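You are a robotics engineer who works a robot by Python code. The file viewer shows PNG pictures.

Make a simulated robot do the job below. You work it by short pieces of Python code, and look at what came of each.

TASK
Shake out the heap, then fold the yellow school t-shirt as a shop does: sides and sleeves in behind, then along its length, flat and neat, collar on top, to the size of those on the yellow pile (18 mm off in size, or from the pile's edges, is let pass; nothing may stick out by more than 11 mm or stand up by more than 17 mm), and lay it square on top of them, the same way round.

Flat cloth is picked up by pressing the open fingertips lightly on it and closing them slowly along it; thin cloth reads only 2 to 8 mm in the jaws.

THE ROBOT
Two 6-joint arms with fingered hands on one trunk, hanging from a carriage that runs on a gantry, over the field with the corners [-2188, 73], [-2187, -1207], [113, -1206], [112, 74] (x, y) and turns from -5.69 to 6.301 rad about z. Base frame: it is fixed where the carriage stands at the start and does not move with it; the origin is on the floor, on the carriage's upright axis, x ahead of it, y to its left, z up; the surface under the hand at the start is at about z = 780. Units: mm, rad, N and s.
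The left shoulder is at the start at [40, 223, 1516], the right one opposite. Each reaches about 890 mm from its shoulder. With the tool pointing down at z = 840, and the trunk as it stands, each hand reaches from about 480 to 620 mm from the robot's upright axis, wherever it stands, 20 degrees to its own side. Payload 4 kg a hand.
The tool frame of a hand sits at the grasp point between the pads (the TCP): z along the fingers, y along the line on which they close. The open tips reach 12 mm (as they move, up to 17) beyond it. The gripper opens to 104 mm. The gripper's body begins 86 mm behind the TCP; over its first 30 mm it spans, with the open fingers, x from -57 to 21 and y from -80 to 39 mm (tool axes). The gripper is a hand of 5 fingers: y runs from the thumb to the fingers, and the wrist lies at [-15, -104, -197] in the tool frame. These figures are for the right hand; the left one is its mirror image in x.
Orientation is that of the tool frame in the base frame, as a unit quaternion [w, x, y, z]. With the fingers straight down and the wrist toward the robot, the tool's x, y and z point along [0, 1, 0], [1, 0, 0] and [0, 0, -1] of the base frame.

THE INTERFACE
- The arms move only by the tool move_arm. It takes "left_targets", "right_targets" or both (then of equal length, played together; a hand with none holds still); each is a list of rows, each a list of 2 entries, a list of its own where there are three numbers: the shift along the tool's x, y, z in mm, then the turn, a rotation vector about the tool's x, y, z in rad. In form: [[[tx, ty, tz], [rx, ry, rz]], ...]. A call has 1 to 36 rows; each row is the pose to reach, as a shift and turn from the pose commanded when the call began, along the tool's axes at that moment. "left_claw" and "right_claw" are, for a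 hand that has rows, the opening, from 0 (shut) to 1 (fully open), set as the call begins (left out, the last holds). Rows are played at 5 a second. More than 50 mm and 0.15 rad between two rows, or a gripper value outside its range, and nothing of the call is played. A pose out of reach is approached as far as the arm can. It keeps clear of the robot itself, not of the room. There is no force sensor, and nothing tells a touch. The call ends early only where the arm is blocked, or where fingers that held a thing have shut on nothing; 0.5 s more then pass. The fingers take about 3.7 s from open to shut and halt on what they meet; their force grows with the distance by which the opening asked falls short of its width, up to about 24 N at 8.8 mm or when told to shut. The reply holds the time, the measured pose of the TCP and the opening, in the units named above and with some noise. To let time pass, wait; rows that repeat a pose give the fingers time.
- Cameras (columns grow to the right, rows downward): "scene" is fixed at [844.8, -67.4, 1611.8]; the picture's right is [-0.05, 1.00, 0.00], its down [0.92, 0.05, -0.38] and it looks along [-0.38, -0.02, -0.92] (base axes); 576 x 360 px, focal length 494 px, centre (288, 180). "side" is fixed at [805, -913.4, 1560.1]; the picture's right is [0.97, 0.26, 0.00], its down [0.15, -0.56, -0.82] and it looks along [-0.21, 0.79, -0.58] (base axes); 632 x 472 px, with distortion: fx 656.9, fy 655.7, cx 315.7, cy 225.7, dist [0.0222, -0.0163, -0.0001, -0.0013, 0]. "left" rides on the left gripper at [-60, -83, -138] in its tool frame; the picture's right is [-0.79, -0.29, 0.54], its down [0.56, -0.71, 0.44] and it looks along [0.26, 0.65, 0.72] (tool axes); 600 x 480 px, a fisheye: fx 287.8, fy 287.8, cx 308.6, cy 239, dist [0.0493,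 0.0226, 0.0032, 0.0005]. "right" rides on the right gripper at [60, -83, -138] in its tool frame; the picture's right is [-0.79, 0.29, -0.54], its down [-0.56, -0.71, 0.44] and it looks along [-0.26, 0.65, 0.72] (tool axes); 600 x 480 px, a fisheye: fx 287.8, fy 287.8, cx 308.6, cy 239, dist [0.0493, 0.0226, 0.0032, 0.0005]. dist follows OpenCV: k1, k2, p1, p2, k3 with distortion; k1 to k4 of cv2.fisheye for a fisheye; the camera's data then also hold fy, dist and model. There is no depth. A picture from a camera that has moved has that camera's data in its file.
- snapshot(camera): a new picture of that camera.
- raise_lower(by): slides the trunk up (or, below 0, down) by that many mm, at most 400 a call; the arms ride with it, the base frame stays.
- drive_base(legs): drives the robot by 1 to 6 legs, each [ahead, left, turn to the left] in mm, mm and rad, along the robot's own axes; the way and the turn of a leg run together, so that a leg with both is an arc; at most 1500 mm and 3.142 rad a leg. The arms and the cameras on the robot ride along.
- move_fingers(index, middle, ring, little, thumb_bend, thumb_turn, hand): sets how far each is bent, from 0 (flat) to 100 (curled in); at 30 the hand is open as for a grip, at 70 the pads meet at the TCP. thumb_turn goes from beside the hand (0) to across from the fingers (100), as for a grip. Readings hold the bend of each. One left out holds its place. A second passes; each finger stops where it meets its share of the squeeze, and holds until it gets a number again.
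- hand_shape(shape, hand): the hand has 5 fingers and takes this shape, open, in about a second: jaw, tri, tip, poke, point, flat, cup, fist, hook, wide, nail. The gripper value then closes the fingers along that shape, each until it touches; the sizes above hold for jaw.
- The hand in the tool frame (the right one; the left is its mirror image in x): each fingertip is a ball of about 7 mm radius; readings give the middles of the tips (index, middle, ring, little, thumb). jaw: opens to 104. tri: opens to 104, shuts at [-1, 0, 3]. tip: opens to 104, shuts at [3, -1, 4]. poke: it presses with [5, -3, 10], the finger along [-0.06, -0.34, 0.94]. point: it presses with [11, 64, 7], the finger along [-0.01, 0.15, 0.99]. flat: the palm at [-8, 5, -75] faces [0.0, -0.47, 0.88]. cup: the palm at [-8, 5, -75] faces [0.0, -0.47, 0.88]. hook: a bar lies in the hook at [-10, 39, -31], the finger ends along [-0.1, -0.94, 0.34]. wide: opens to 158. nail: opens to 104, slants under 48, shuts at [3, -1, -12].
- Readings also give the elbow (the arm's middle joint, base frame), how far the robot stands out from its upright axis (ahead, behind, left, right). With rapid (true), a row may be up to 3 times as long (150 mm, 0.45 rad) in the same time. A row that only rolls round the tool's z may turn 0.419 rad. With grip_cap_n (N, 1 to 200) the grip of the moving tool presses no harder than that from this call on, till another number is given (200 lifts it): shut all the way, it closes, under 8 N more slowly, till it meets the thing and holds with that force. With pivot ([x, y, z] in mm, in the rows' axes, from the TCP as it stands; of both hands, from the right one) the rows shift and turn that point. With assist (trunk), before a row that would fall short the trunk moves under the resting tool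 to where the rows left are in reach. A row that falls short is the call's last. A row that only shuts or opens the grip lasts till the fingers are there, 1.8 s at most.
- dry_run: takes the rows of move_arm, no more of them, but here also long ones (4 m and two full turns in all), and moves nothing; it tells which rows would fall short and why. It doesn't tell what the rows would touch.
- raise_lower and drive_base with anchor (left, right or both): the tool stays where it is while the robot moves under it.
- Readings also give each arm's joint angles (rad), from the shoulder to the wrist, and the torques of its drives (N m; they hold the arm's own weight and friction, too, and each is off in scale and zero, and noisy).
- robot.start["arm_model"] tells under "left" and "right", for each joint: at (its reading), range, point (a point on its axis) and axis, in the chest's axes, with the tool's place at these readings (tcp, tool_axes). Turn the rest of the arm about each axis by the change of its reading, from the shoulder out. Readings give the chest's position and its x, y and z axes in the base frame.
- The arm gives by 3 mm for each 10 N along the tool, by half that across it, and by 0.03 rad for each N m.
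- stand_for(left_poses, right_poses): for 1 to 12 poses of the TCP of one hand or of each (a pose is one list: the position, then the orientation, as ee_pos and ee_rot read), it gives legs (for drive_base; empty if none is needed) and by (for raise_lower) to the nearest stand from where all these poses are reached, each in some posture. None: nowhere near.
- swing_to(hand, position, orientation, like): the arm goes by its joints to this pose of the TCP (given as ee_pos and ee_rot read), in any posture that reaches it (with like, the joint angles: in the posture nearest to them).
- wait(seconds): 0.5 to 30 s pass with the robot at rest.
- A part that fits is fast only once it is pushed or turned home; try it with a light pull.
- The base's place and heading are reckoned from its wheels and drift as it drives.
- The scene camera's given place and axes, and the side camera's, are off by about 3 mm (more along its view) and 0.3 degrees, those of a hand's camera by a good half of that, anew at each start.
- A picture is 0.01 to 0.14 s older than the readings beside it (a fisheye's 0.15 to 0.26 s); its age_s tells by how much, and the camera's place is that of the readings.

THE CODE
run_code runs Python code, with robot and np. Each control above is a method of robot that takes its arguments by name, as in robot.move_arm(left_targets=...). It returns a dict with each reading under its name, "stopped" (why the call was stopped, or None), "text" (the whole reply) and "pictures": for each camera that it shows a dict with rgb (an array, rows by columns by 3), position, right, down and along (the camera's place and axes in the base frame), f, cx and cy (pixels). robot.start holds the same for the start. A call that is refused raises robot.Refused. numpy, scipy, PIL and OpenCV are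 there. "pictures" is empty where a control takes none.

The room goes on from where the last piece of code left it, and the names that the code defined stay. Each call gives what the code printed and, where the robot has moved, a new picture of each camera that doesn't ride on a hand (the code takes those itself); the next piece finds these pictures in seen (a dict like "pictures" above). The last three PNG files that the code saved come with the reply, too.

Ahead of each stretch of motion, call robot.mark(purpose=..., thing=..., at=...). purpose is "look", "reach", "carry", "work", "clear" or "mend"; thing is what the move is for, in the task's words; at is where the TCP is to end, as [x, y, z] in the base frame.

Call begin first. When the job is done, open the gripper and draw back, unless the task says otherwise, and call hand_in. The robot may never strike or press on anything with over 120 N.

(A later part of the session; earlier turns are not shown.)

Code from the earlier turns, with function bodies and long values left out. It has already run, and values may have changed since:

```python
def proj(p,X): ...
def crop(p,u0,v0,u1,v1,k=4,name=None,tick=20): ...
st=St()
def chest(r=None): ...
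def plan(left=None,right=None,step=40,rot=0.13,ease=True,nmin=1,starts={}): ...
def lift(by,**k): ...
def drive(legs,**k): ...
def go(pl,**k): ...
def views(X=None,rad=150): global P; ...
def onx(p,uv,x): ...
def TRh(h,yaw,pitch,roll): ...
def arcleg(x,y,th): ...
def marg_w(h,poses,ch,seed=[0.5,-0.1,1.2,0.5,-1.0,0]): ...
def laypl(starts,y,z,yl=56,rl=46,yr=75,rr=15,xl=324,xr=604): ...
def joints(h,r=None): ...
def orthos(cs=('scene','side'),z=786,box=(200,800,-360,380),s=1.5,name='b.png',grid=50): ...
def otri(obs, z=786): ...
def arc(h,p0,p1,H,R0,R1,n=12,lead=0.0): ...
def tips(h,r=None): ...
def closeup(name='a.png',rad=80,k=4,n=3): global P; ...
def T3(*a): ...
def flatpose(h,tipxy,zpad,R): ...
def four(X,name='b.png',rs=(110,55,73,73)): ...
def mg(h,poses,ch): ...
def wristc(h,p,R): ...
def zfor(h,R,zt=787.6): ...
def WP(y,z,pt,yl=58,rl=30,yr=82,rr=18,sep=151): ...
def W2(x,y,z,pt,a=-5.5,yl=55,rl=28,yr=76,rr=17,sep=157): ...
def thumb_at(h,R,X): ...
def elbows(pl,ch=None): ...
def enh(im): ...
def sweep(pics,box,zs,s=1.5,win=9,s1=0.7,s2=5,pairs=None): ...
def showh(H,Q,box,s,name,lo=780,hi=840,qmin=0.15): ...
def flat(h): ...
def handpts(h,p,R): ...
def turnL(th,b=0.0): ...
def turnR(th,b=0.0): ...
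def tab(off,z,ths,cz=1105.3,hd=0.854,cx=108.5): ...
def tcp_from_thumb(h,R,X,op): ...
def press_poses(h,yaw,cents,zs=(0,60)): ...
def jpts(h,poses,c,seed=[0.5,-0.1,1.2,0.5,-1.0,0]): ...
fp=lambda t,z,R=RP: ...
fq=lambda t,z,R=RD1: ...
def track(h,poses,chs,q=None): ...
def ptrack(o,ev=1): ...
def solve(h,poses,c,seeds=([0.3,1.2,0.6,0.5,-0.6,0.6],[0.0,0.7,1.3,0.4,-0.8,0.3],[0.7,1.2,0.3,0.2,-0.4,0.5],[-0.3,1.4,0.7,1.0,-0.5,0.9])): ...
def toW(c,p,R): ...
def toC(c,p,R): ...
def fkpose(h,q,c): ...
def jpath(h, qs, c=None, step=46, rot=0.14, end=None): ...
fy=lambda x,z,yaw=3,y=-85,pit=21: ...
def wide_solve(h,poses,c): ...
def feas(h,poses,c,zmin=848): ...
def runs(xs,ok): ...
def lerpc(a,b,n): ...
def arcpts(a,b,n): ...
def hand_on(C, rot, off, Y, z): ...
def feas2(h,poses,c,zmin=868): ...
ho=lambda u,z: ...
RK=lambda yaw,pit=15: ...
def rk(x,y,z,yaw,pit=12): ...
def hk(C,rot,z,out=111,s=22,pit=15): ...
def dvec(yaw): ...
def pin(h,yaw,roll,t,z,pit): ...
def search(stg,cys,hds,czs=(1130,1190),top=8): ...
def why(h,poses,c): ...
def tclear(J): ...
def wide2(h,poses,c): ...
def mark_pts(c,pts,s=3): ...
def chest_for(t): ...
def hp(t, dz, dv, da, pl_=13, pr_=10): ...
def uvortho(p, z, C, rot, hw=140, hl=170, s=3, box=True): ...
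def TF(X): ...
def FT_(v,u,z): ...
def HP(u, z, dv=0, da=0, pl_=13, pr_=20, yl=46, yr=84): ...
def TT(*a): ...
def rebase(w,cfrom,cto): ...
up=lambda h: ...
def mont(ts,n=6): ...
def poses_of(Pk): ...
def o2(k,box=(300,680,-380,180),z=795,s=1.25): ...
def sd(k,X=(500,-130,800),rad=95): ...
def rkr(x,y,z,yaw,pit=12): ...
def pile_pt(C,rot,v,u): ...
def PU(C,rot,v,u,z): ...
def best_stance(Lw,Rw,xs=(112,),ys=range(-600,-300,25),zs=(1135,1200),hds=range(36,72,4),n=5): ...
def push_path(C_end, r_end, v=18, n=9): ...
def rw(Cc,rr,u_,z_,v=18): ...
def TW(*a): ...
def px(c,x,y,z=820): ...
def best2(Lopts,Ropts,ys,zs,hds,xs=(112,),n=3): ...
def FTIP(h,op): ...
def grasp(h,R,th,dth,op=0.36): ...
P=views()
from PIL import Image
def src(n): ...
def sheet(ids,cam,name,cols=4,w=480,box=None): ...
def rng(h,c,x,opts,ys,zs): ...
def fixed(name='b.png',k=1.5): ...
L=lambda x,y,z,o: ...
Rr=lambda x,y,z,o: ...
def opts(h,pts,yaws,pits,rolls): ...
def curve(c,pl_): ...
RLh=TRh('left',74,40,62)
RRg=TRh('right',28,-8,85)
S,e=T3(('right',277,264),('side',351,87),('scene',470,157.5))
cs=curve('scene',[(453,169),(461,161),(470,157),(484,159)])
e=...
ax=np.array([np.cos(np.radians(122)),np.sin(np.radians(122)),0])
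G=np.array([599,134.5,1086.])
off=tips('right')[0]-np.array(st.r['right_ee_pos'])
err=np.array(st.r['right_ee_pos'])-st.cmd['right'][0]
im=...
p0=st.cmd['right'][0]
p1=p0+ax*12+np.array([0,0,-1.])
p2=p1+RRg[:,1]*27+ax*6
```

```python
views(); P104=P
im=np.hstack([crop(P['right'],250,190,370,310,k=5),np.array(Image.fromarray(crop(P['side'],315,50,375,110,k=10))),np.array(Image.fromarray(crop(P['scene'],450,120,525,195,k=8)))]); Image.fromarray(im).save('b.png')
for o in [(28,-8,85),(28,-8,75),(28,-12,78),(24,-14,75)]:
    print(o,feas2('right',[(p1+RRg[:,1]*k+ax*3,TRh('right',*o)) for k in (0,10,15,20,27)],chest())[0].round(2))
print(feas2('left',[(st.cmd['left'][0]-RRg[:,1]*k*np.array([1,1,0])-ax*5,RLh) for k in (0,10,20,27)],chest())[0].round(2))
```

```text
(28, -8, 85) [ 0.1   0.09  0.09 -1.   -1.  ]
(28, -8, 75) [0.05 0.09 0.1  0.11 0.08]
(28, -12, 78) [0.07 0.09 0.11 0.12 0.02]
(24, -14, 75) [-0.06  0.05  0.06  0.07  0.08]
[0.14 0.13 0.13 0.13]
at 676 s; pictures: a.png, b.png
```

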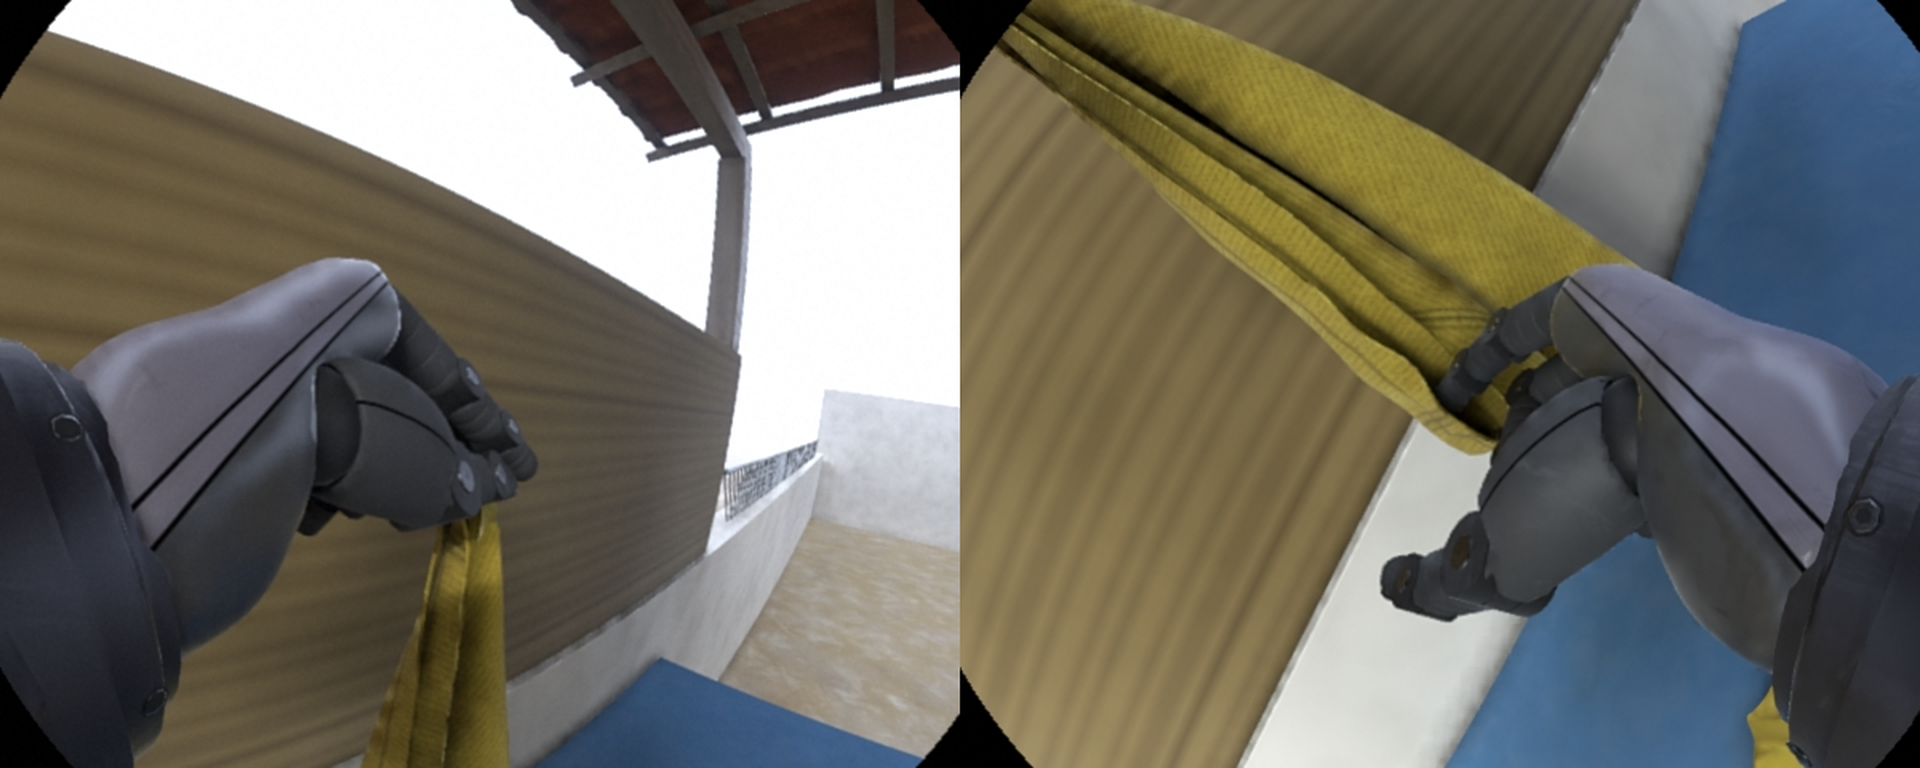

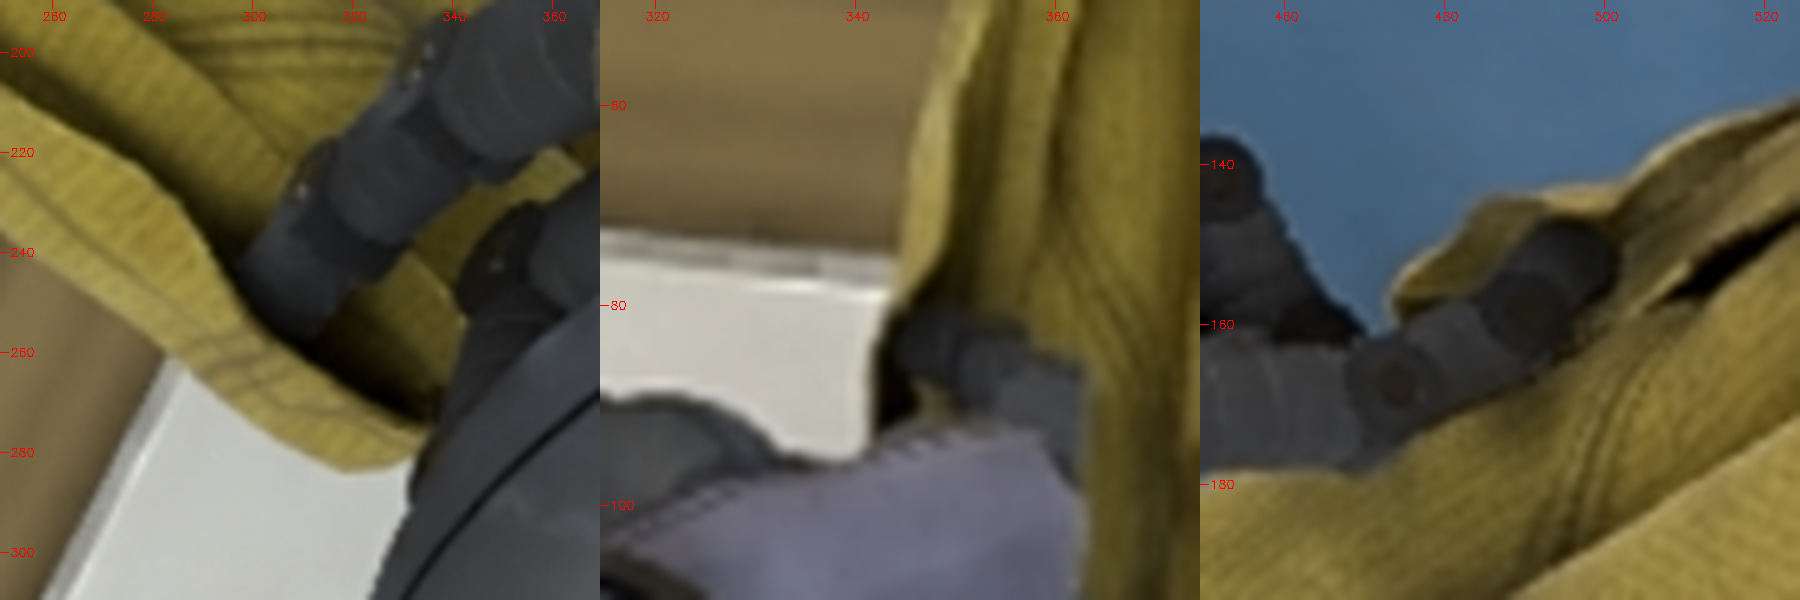

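```python
print(TW(('right',303,256),('side',343,83),('scene',486,144)),tips('right')[0])
pl=plan(left=[(st.cmd['left'][0]-RRg[:,1]*np.array([1,1,0])*20-ax*14,RLh)],right=[(p1+RRg[:,1]*6+ax*2,RRg)],nmin=12,ease=False)
go(pl,rc=0.0)
print(st.r['right_fingertips'],st.r['right_bend'])
views(); P104=P
im=np.hstack([crop(P['right'],230,220,350,340,k=5),np.array(Image.fromarray(crop(P['side'],305,50,365,110,k=10))),np.array(Image.fromarray(crop(P['scene'],450,105,525,180,k=8)))]); Image.fromarray(im).save('b.png')
```

```text
(array([ 572.8,  151.6, 1093.2]), array([3.2, 3.7, 0.8])) [ 579.9  165.3 1085.6]
left n 12 maxerr 0.0  body 0.11@11 lim 0.11 |q5| 0.49 dq 0.01 elb y<-130 z>1264 wr y<102 z>1394 end [ 0.99 -0.29  1.18  0.26 -0.55  0.38]
right n 12 maxerr 0.0  body 0.07@0 lim 0.12 |q5| 0.35 dq 0.01 elb y<-337 z>1202 wr y<-76 z>1097 end [ 0.8  -0.27  0.67  1.15 -0.35  0.25]
t 678.7 stopped None chest [ 112.3   -481.    1420.2      0.869]
  left [ 620.7  157.7 1399.7] err [ 0.8 -1.1 -0.3] rot err 0.006 w 0.0 q [ 0.99 -0.29  0.    1.18  0.26 -0.56  0.38] elb [232.0, -147.0, 1265.0]
  right [ 553.3  147.1 1081.5] err [-0.2 -0.   1.7] rot err 0.008 w 0.0 q [ 0.8  -0.27  0.    0.68  1.15 -0.36  0.26] elb [406.0, -337.0, 1211.0]
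[[5.9, 1.4, 3.6], [-10.0, -3.8, -46.9], [-24.9, -7.1, -55.2], [-41.9, -9.9, -61.9], [-0.2, -8.0, 5.6]] [70.0, 93.0, 95.0, 96.0, 70.0, 100.0]
at 679 s; pictures: scene, side, a.png, b.png
```

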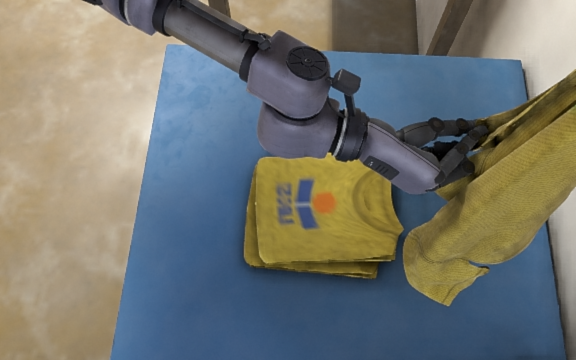

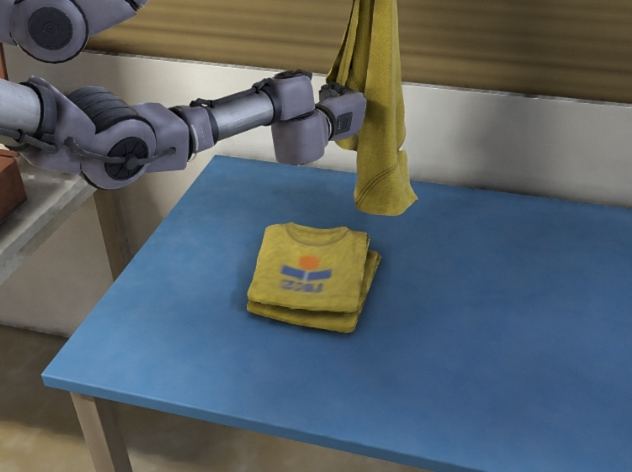

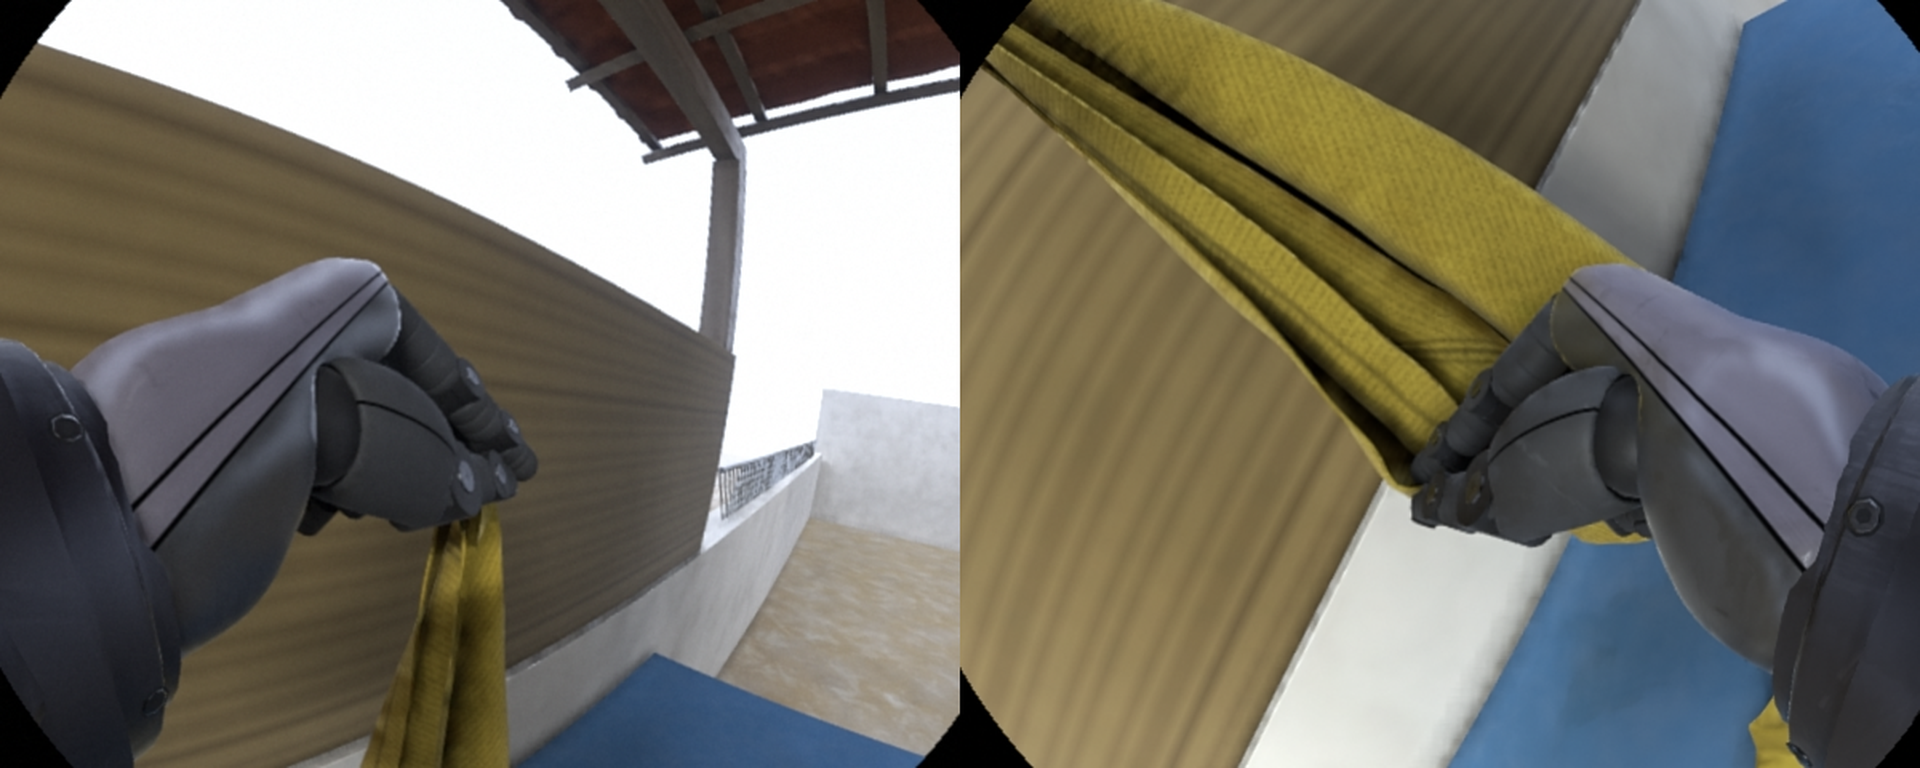

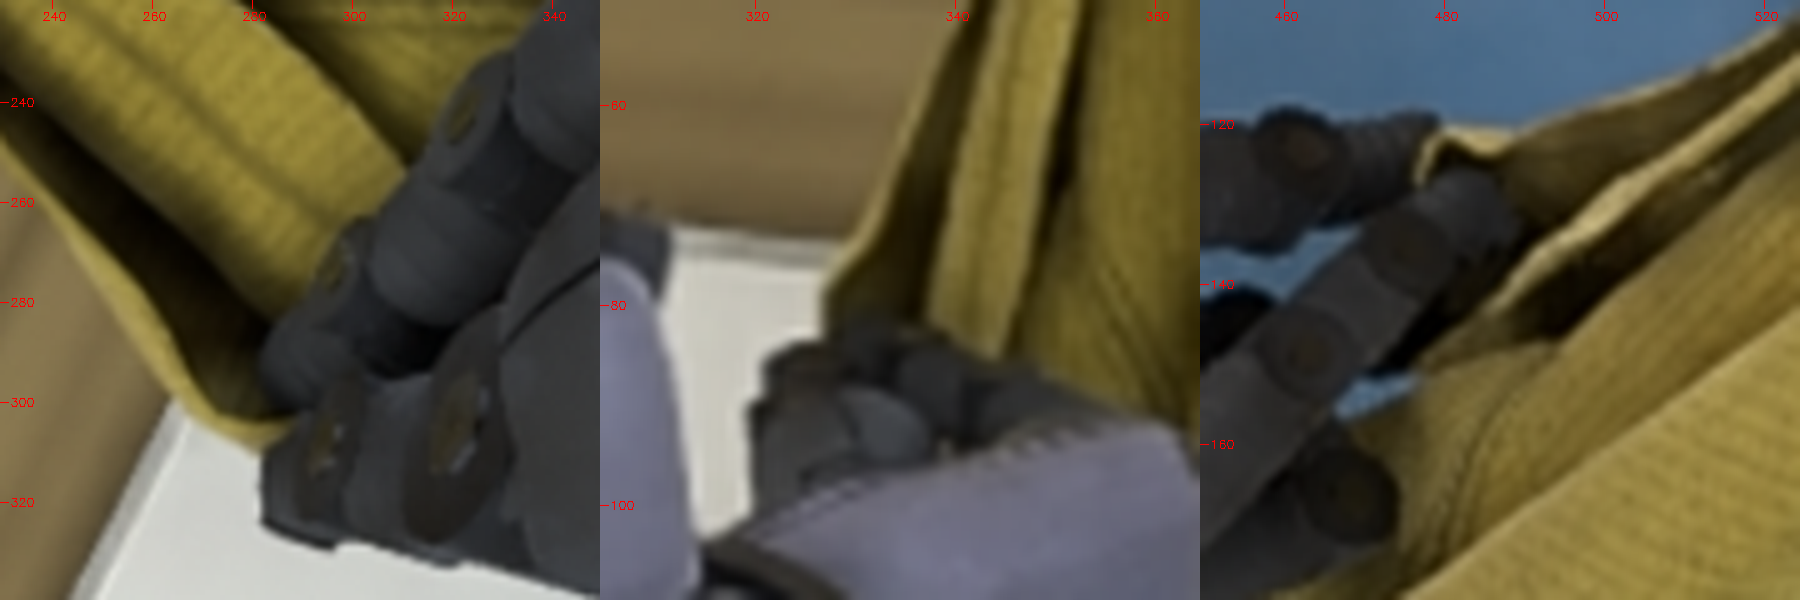

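```python
robot.mark(purpose='work',thing='yellow school t-shirt',at=[680,0,1340])
pl=plan(left=[L(575,150,1395,(62,38,58)),L(465,75,1372,(38,32,45)),L(385,0,1340,(22,25,33))],
        right=[Rr(565,70,1135,(36,-4,78)),Rr(640,15,1240,(52,8,58)),Rr(680,0,1340,(65,18,38))],step=22,rot=0.09)
print([round(float(np.linalg.norm(a[0]-b[0]))) for a,b in zip(pl['left'],pl['right'])])
go(pl)
robot.wait(seconds=1.5)
views(); P105=P
fixed()
```

```text
[324, 314, 301, 288, 274, 260, 246, 235, 227, 223, 224, 227, 233, 243, 255, 270, 286, 295]
left n 18 maxerr 0.0  body 0.12@0 lim 0.12 |q5| 0.58 dq 0.09 elb y<-100 z>1172 wr y<115 z>1395 end [ 0.68  0.11  2.12  0.99 -1.68  0.31]
right n 18 maxerr 0.0  body 0.03@2 lim 0.12 |q5| 0.40 dq 0.17 elb y<-346 z>1155 wr y<-86 z>1102 end [ 1.08  0.04  1.26  0.8  -1.43  0.12]
t 683.1 stopped None chest [ 112.3   -481.    1420.2      0.869]
  left [ 384.8    0.1 1340.8] err [-0.2  0.1  0.8] rot err 0.009 w 0.0 q [ 0.68  0.11  0.    2.12  1.   -1.68  0.31] elb [93.0, -99.0, 1174.0]
  right [ 680.5   -0.6 1341. ] err [ 0.5 -0.6  1. ] rot err 0.006 w 0.0 q [ 1.09  0.05  0.    1.25  0.8  -1.43  0.12] elb [526.0, -362.0, 1286.0]
at 685 s; pictures: scene, side, a.png, b.png
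```

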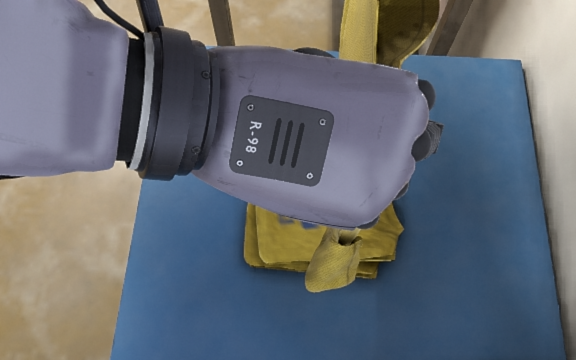

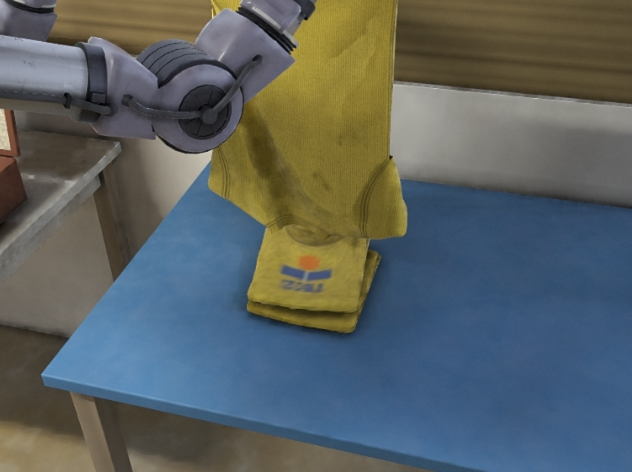

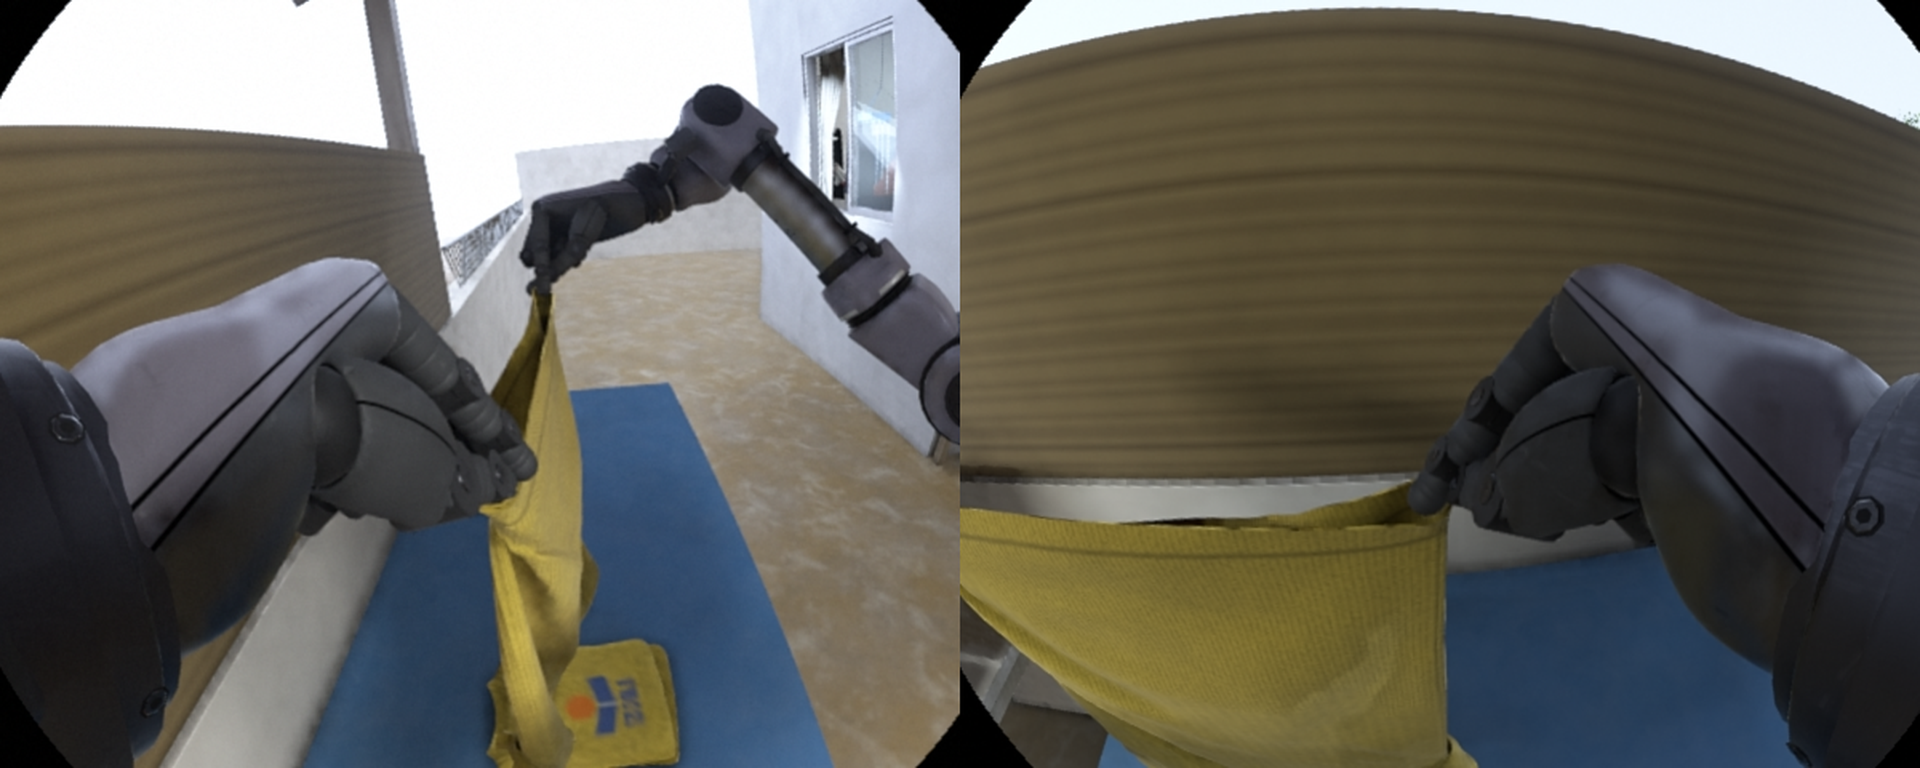

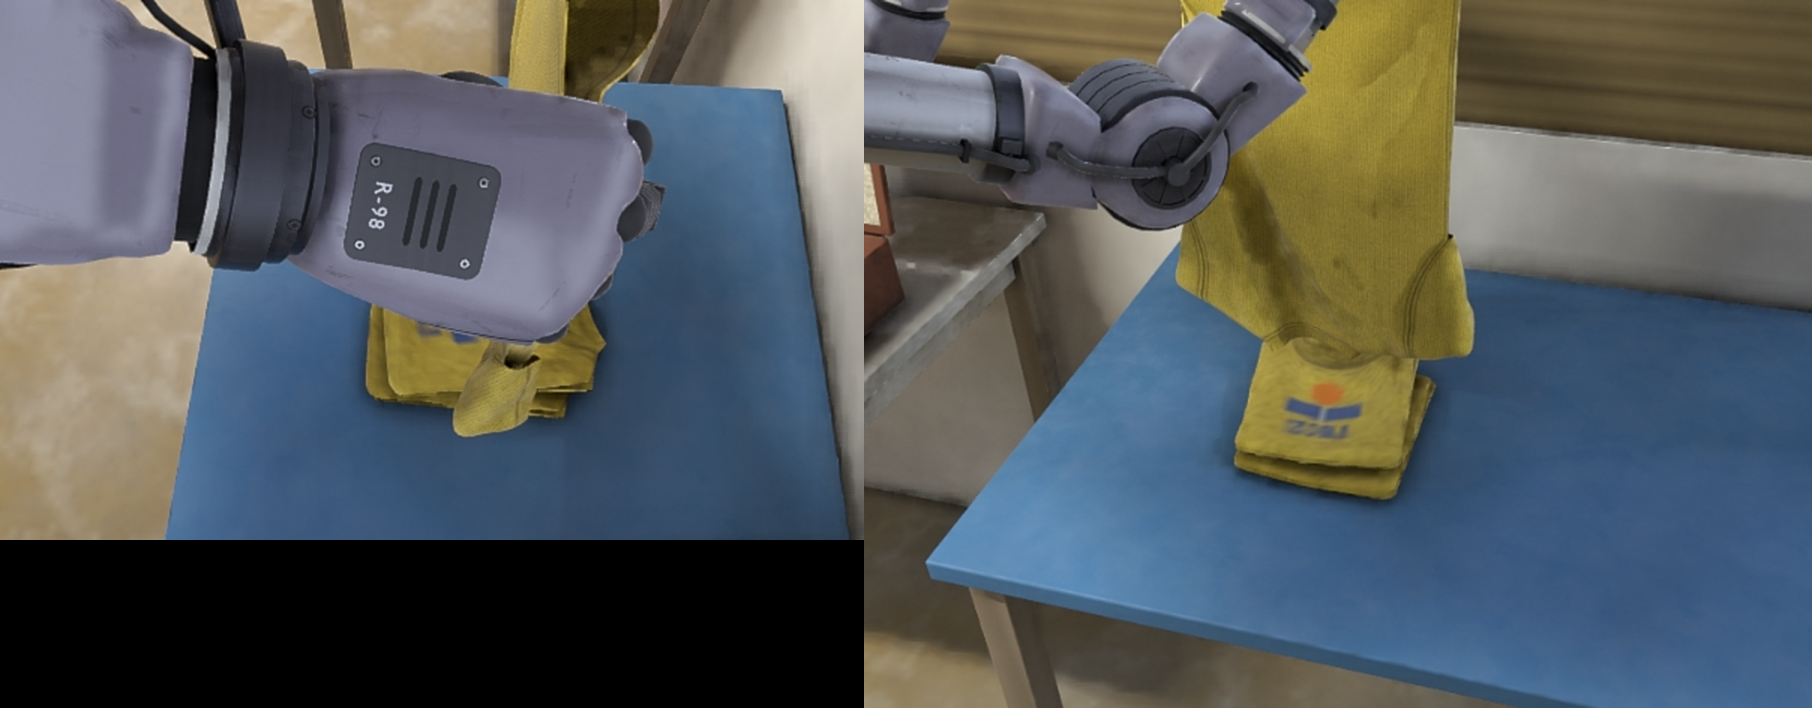

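```python
print(st.r['right_fingertips'],st.r['right_bend']); print(st.r['left_fingertips'],st.r['left_bend'])
im=np.hstack([crop(P['right'],230,250,370,390,k=6),crop(P['left'],270,240,410,380,k=6)]); Image.fromarray(im).save('a.png')
crop(P['left'],280,140,400,260,k=7,name='b.png')
```

```text
[[4.3, -9.4, -1.3], [-10.8, -1.4, -57.2], [-26.6, -4.4, -65.5], [-42.8, -6.7, -71.7], [-5.2, 3.8, -0.1]] [74.0, 100.0, 100.0, 100.0, 70.0, 100.0]
[[-5.8, 2.4, 4.1], [9.7, 15.4, 1.9], [27.1, -4.0, -65.1], [42.6, -7.6, -70.7], [3.7, 1.1, 0.5]] [70.0, 66.0, 100.0, 100.0, 70.0, 100.0]
at 685 s; pictures: a.png, b.png
```

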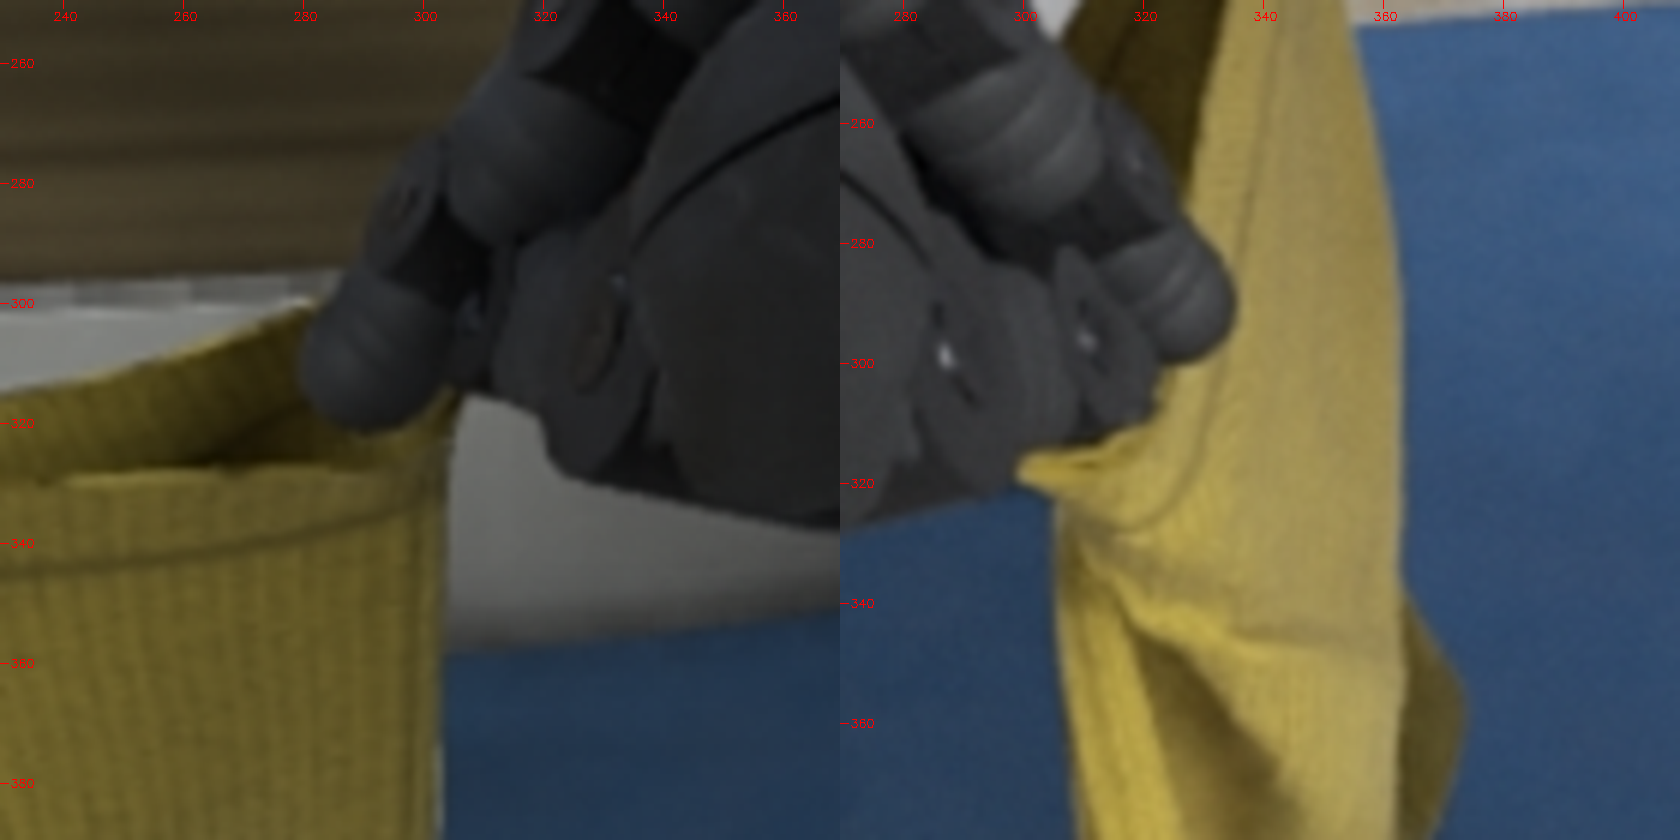

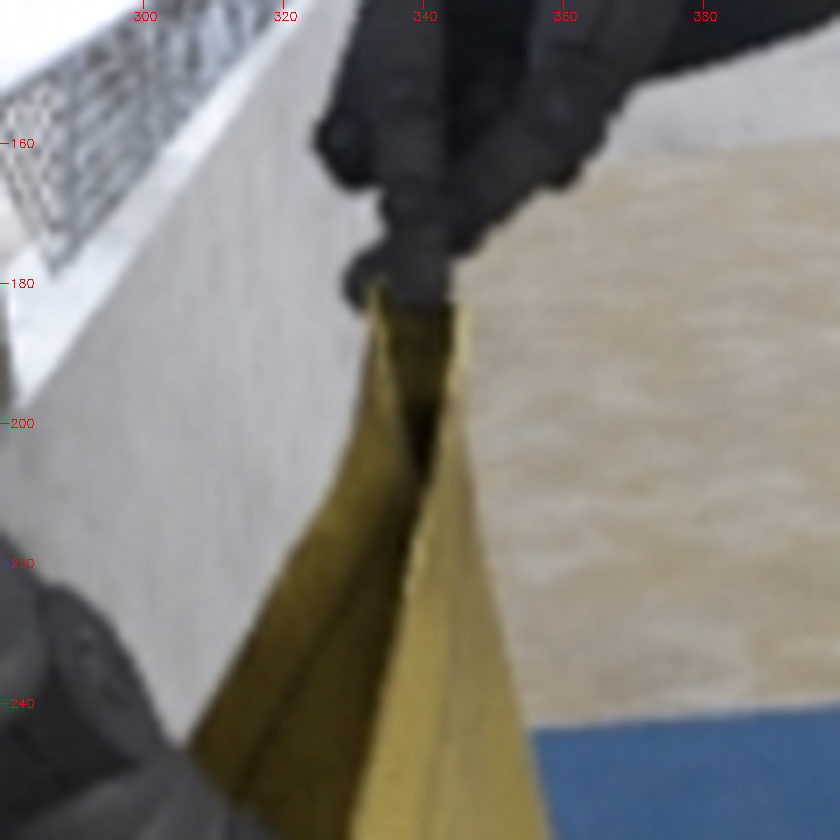

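```python
robot.mark(purpose='carry',thing='yellow school t-shirt',at=[385,210,805])
c=chest()
drive([arcleg(112,c[1]-290,c[3])])
lift(-75)
drive([arcleg(112,c[1]-180,c[3])])
lift(-125)
drive([arcleg(112,c[1]-60,c[3])])
views(); P106=P
fixed()
print(st.r['right_fingertips'][0],st.r['right_fingertips'][4])
```

```text
t 687.0 stopped None chest [ 112.4  -771.9  1420.2     0.87]
  left [ 384.2 -290.1 1340.9] err [0. 0. 0.] rot err 0.000 w 0.0 q [ 0.68  0.11  0.    2.12  1.   -1.68  0.31] elb [93.0, -390.0, 1174.0]
  right [ 679.7 -290.  1340.6] err [0. 0. 0.] rot err 0.000 w 0.0 q [ 1.09  0.05  0.    1.25  0.8  -1.43  0.12] elb [526.0, -652.0, 1286.0]
t 688.5 stopped None chest [ 112.4  -772.2  1345.7     0.87]
  left [ 384.5 -290.2 1266.6] err [0. 0. 0.] rot err 0.000 w 0.0 q [ 0.68  0.11  0.    2.12  1.   -1.68  0.31] elb [93.0, -391.0, 1099.0]
  right [ 679.4 -290.2 1266.2] err [0. 0. 0.] rot err 0.000 w 0.0 q [ 1.08  0.04  0.    1.25  0.8  -1.43  0.12] elb [526.0, -653.0, 1212.0]
t 689.9 stopped None chest [ 111.6   -661.3   1345.7      0.869]
  left [ 384.3 -179.7 1266.4] err [0. 0. 0.] rot err 0.000 w 0.0 q [ 0.68  0.11  0.    2.12  1.   -1.68  0.31] elb [93.0, -280.0, 1099.0]
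  right [ 679.3 -180.2 1265.9] err [0. 0. 0.] rot err 0.000 w 0.0 q [ 1.08  0.04  0.    1.25  0.8  -1.43  0.12] elb [525.0, -543.0, 1211.0]
t 692.0 stopped None chest [ 111.7   -661.2   1221.1      0.869]
  left [ 384.6 -179.7 1141.5] err [0. 0. 0.] rot err 0.000 w 0.0 q [ 0.68  0.11  0.    2.12  1.   -1.68  0.31] elb [93.0, -280.0, 975.0]
  right [ 679.1 -180.  1141.7] err [0. 0. 0.] rot err 0.000 w 0.0 q [ 1.08  0.04  0.    1.25  0.8  -1.43  0.12] elb [525.0, -542.0, 1087.0]
t 693.5 stopped None chest [ 112.2   -539.9   1221.1      0.868]
  left [ 385.5  -58.7 1141.2] err [0. 0. 0.] rot err 0.000 w 0.0 q [ 0.68  0.11  0.    2.12  1.   -1.68  0.3 ] elb [94.0, -159.0, 974.0]
  right [ 680.3  -59.5 1140.8] err [0. 0. 0.] rot err 0.000 w 0.0 q [ 1.08  0.05  0.    1.26  0.8  -1.43  0.12] elb [526.0, -422.0, 1086.0]
[4.3, -9.4, -1.3] [-5.2, 3.8, -0.1]
at 694 s; pictures: scene, side, a.png, b.png
```

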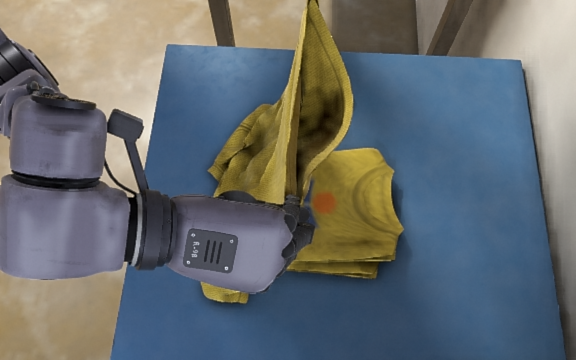

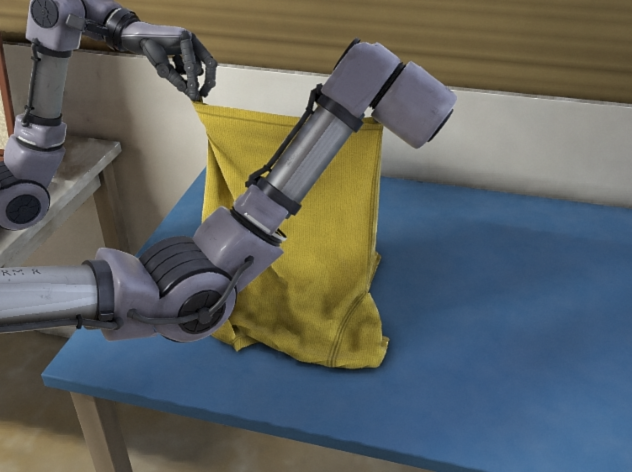

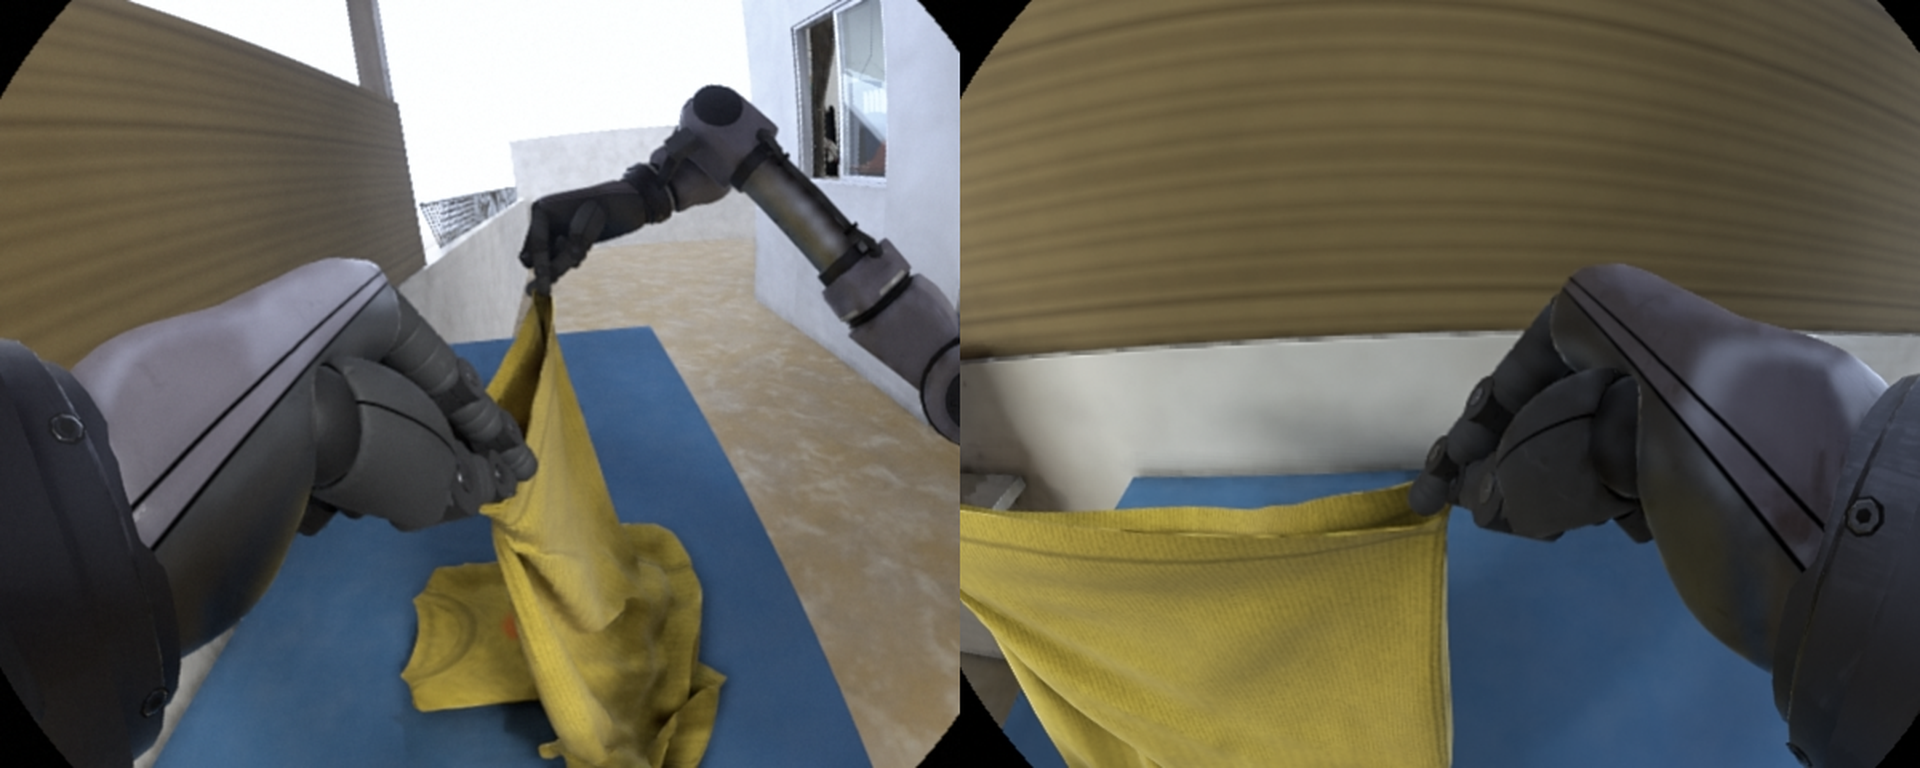

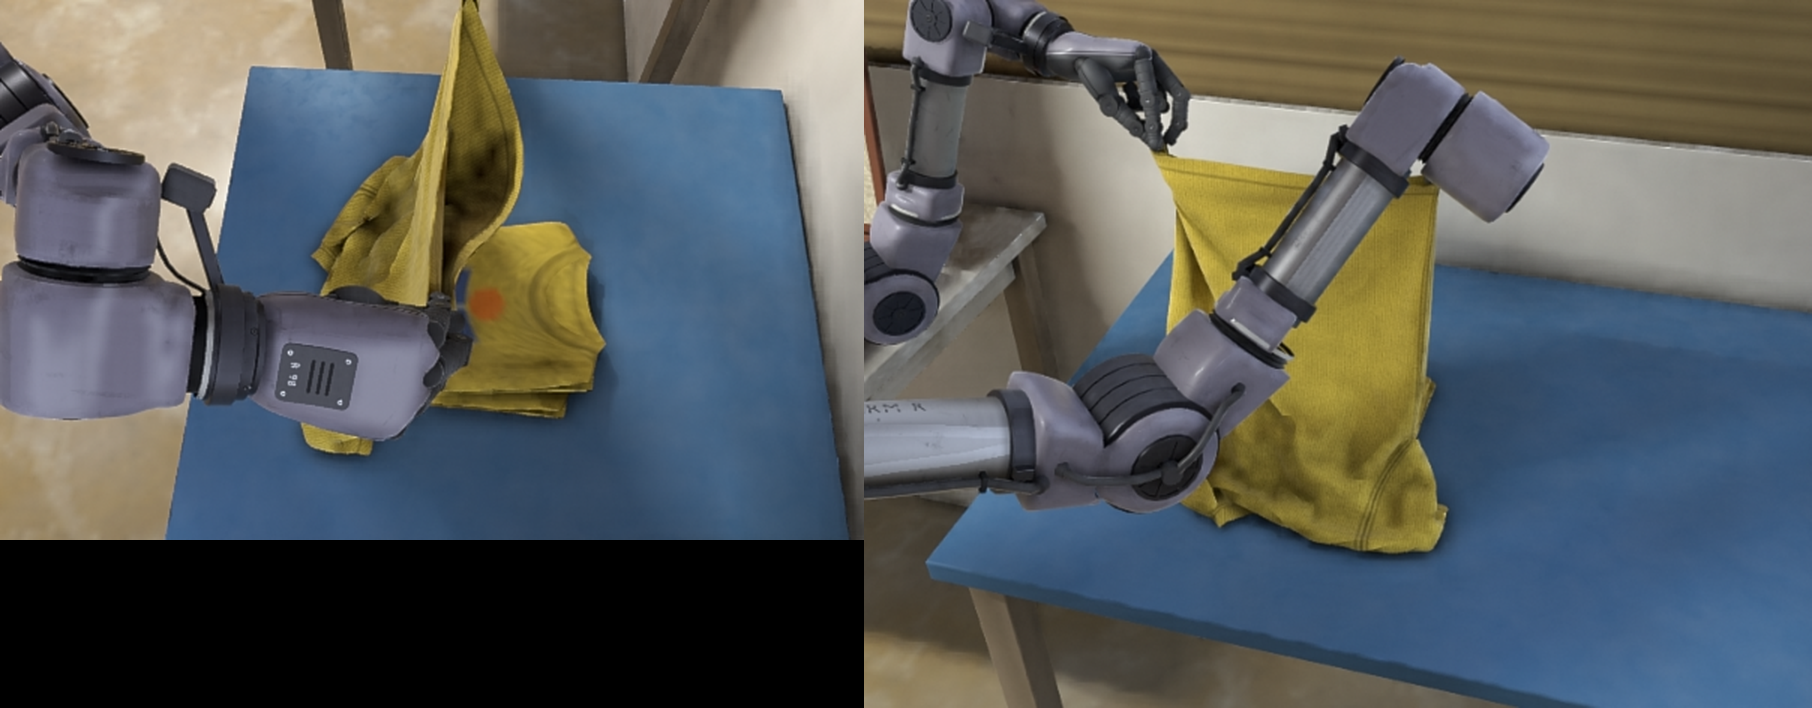

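```python
c=chest()
go(plan(left=[L(385,-35,1000,(22,22,32))],right=[Rr(680,-35,1000,(66,18,36))],step=30))
drive([arcleg(112,c[1]+150,c[3])])
go(plan(left=[L(385,118,890,(22,18,30))],right=[Rr(680,118,890,(67,18,33))],step=30))
drive([arcleg(112,c[1]+265,c[3])])
go(plan(left=[L(385,240,812,(22,15,28))],right=[Rr(680,240,822,(68,18,30))],step=25))
views(); P107=P
fixed()
print(st.r['right_fingertips'][0],st.r['right_fingertips'][4])
```

```text
left n 6 maxerr 0.0  body 0.36@5 lim 0.34 |q5| 1.49 dq 0.06 elb y<-164 z>926 wr y<15 z>1109 end [ 0.45  0.12  1.98  0.96 -1.49  0.02]
right n 6 maxerr 0.0  body 0.41@5 lim 0.41 |q5| 1.20 dq 0.06 elb y<-422 z>1045 wr y<-220 z>1111 end [ 0.95  0.01  1.07  0.81 -1.2  -0.13]
t 696.4 stopped None chest [ 112.1   -539.8   1221.1      0.868]
  left [384.8 -34.8 999.9] err [-0.2  0.2 -0.1] rot err 0.003 w 0.0 q [ 0.44  0.12  0.    1.98  0.96 -1.49  0.02] elb [48.0, -205.0, 926.0]
  right [679.3 -34.6 999.3] err [-0.7  0.4 -0.7] rot err 0.006 w 0.0 q [ 0.95  0.01  0.    1.07  0.81 -1.2  -0.13] elb [502.0, -429.0, 1044.0]
t 698.2 stopped None chest [ 111.1   -391.7   1221.       0.868]
  left [ 383.8  113.3 1000. ] err [0. 0. 0.] rot err 0.000 w 0.0 q [ 0.44  0.12  0.    1.98  0.96 -1.49  0.02] elb [47.0, -56.0, 926.0]
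  right [679.1 113.1 999.9] err [0. 0. 0.] rot err 0.000 w 0.0 q [ 0.95  0.01  0.    1.07  0.81 -1.2  -0.13] elb [502.0, -280.0, 1045.0]
left n 5 maxerr 0.0  body 0.29@4 lim 0.48 |q5| 1.39 dq 0.05 elb y<-62 z>908 wr y<165 z>1013 end [ 0.34  0.08  1.8   0.89 -1.39 -0.19]
right n 5 maxerr 0.0  body 0.40@4 lim 0.40 |q5| 1.00 dq 0.09 elb y<-281 z>1036 wr y<-65 z>1007 end [ 0.93  0.    0.79  0.88 -1.   -0.4 ]
t 699.8 stopped None chest [ 111.1   -391.    1221.1      0.868]
  left [384.9 118.9 889.5] err [-0.1  0.9 -0.5] rot err 0.003 w 0.0 q [ 0.35  0.08  0.    1.8   0.89 -1.39 -0.19] elb [40.0, -89.0, 908.0]
  right [680.3 118.4 890.3] err [0.3 0.4 0.3] rot err 0.006 w 0.0 q [ 0.93  0.    0.    0.78  0.89 -1.   -0.41] elb [498.0, -281.0, 1040.0]
t 701.6 stopped None chest [ 111.4   -275.5   1221.       0.868]
  left [385.1 234.1 890.3] err [0. 0. 0.] rot err 0.000 w 0.0 q [ 0.35  0.08  0.    1.8   0.89 -1.39 -0.18] elb [41.0, 27.0, 908.0]
  right [680.2 234.2 889.9] err [0. 0. 0.] rot err 0.000 w 0.0 q [ 0.93  0.    0.    0.78  0.89 -1.   -0.41] elb [498.0, -165.0, 1040.0]
left n 5 maxerr 0.0  body 0.26@4 lim 0.45 |q5| 1.29 dq 0.05 elb y<24 z>904 wr y<284 z>946 end [ 0.32  0.05  1.62  0.85 -1.29 -0.34]
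right n 5 maxerr 6.3 [3, 4] body 0.39@3 lim 0.34 |q5| 0.81 dq 0.14 elb y<-149 z>1042 wr y<56 z>948 end [ 1.05 -0.    0.37  1.01 -0.81 -0.71]
DRY right row 4, 5 (row 4: the arm is stretched; short by 7.0 mm and 0.0 rad; the last pose is in reach with the trunk moved by -50.0 mm; with assist the robot looks for a place from which the rows are in reach)
Traceback (most recent call last):
  File "code378", line 6, in <module>
    go(plan(left=[L(385,240,812,(22,15,28))],right=[Rr(680,240,822,(68,18,30))],step=25))
    ~~^^^^^^^^^^^^^^^^^^^^^^^^^^^^^^^^^^^^^^^^^^^^^^^^^^^^^^^^^^^^^^^^^^^^^^^^^^^^^^^^^^^
  File "code16", line 27, in go
    if not dryok(pl): raise Halt('dry run fails')
                      ^^^^^^^^^^^^^^^^^^^^^^^^^^^
Halt: dry run fails
at 702 s; pictures: scene, side
```

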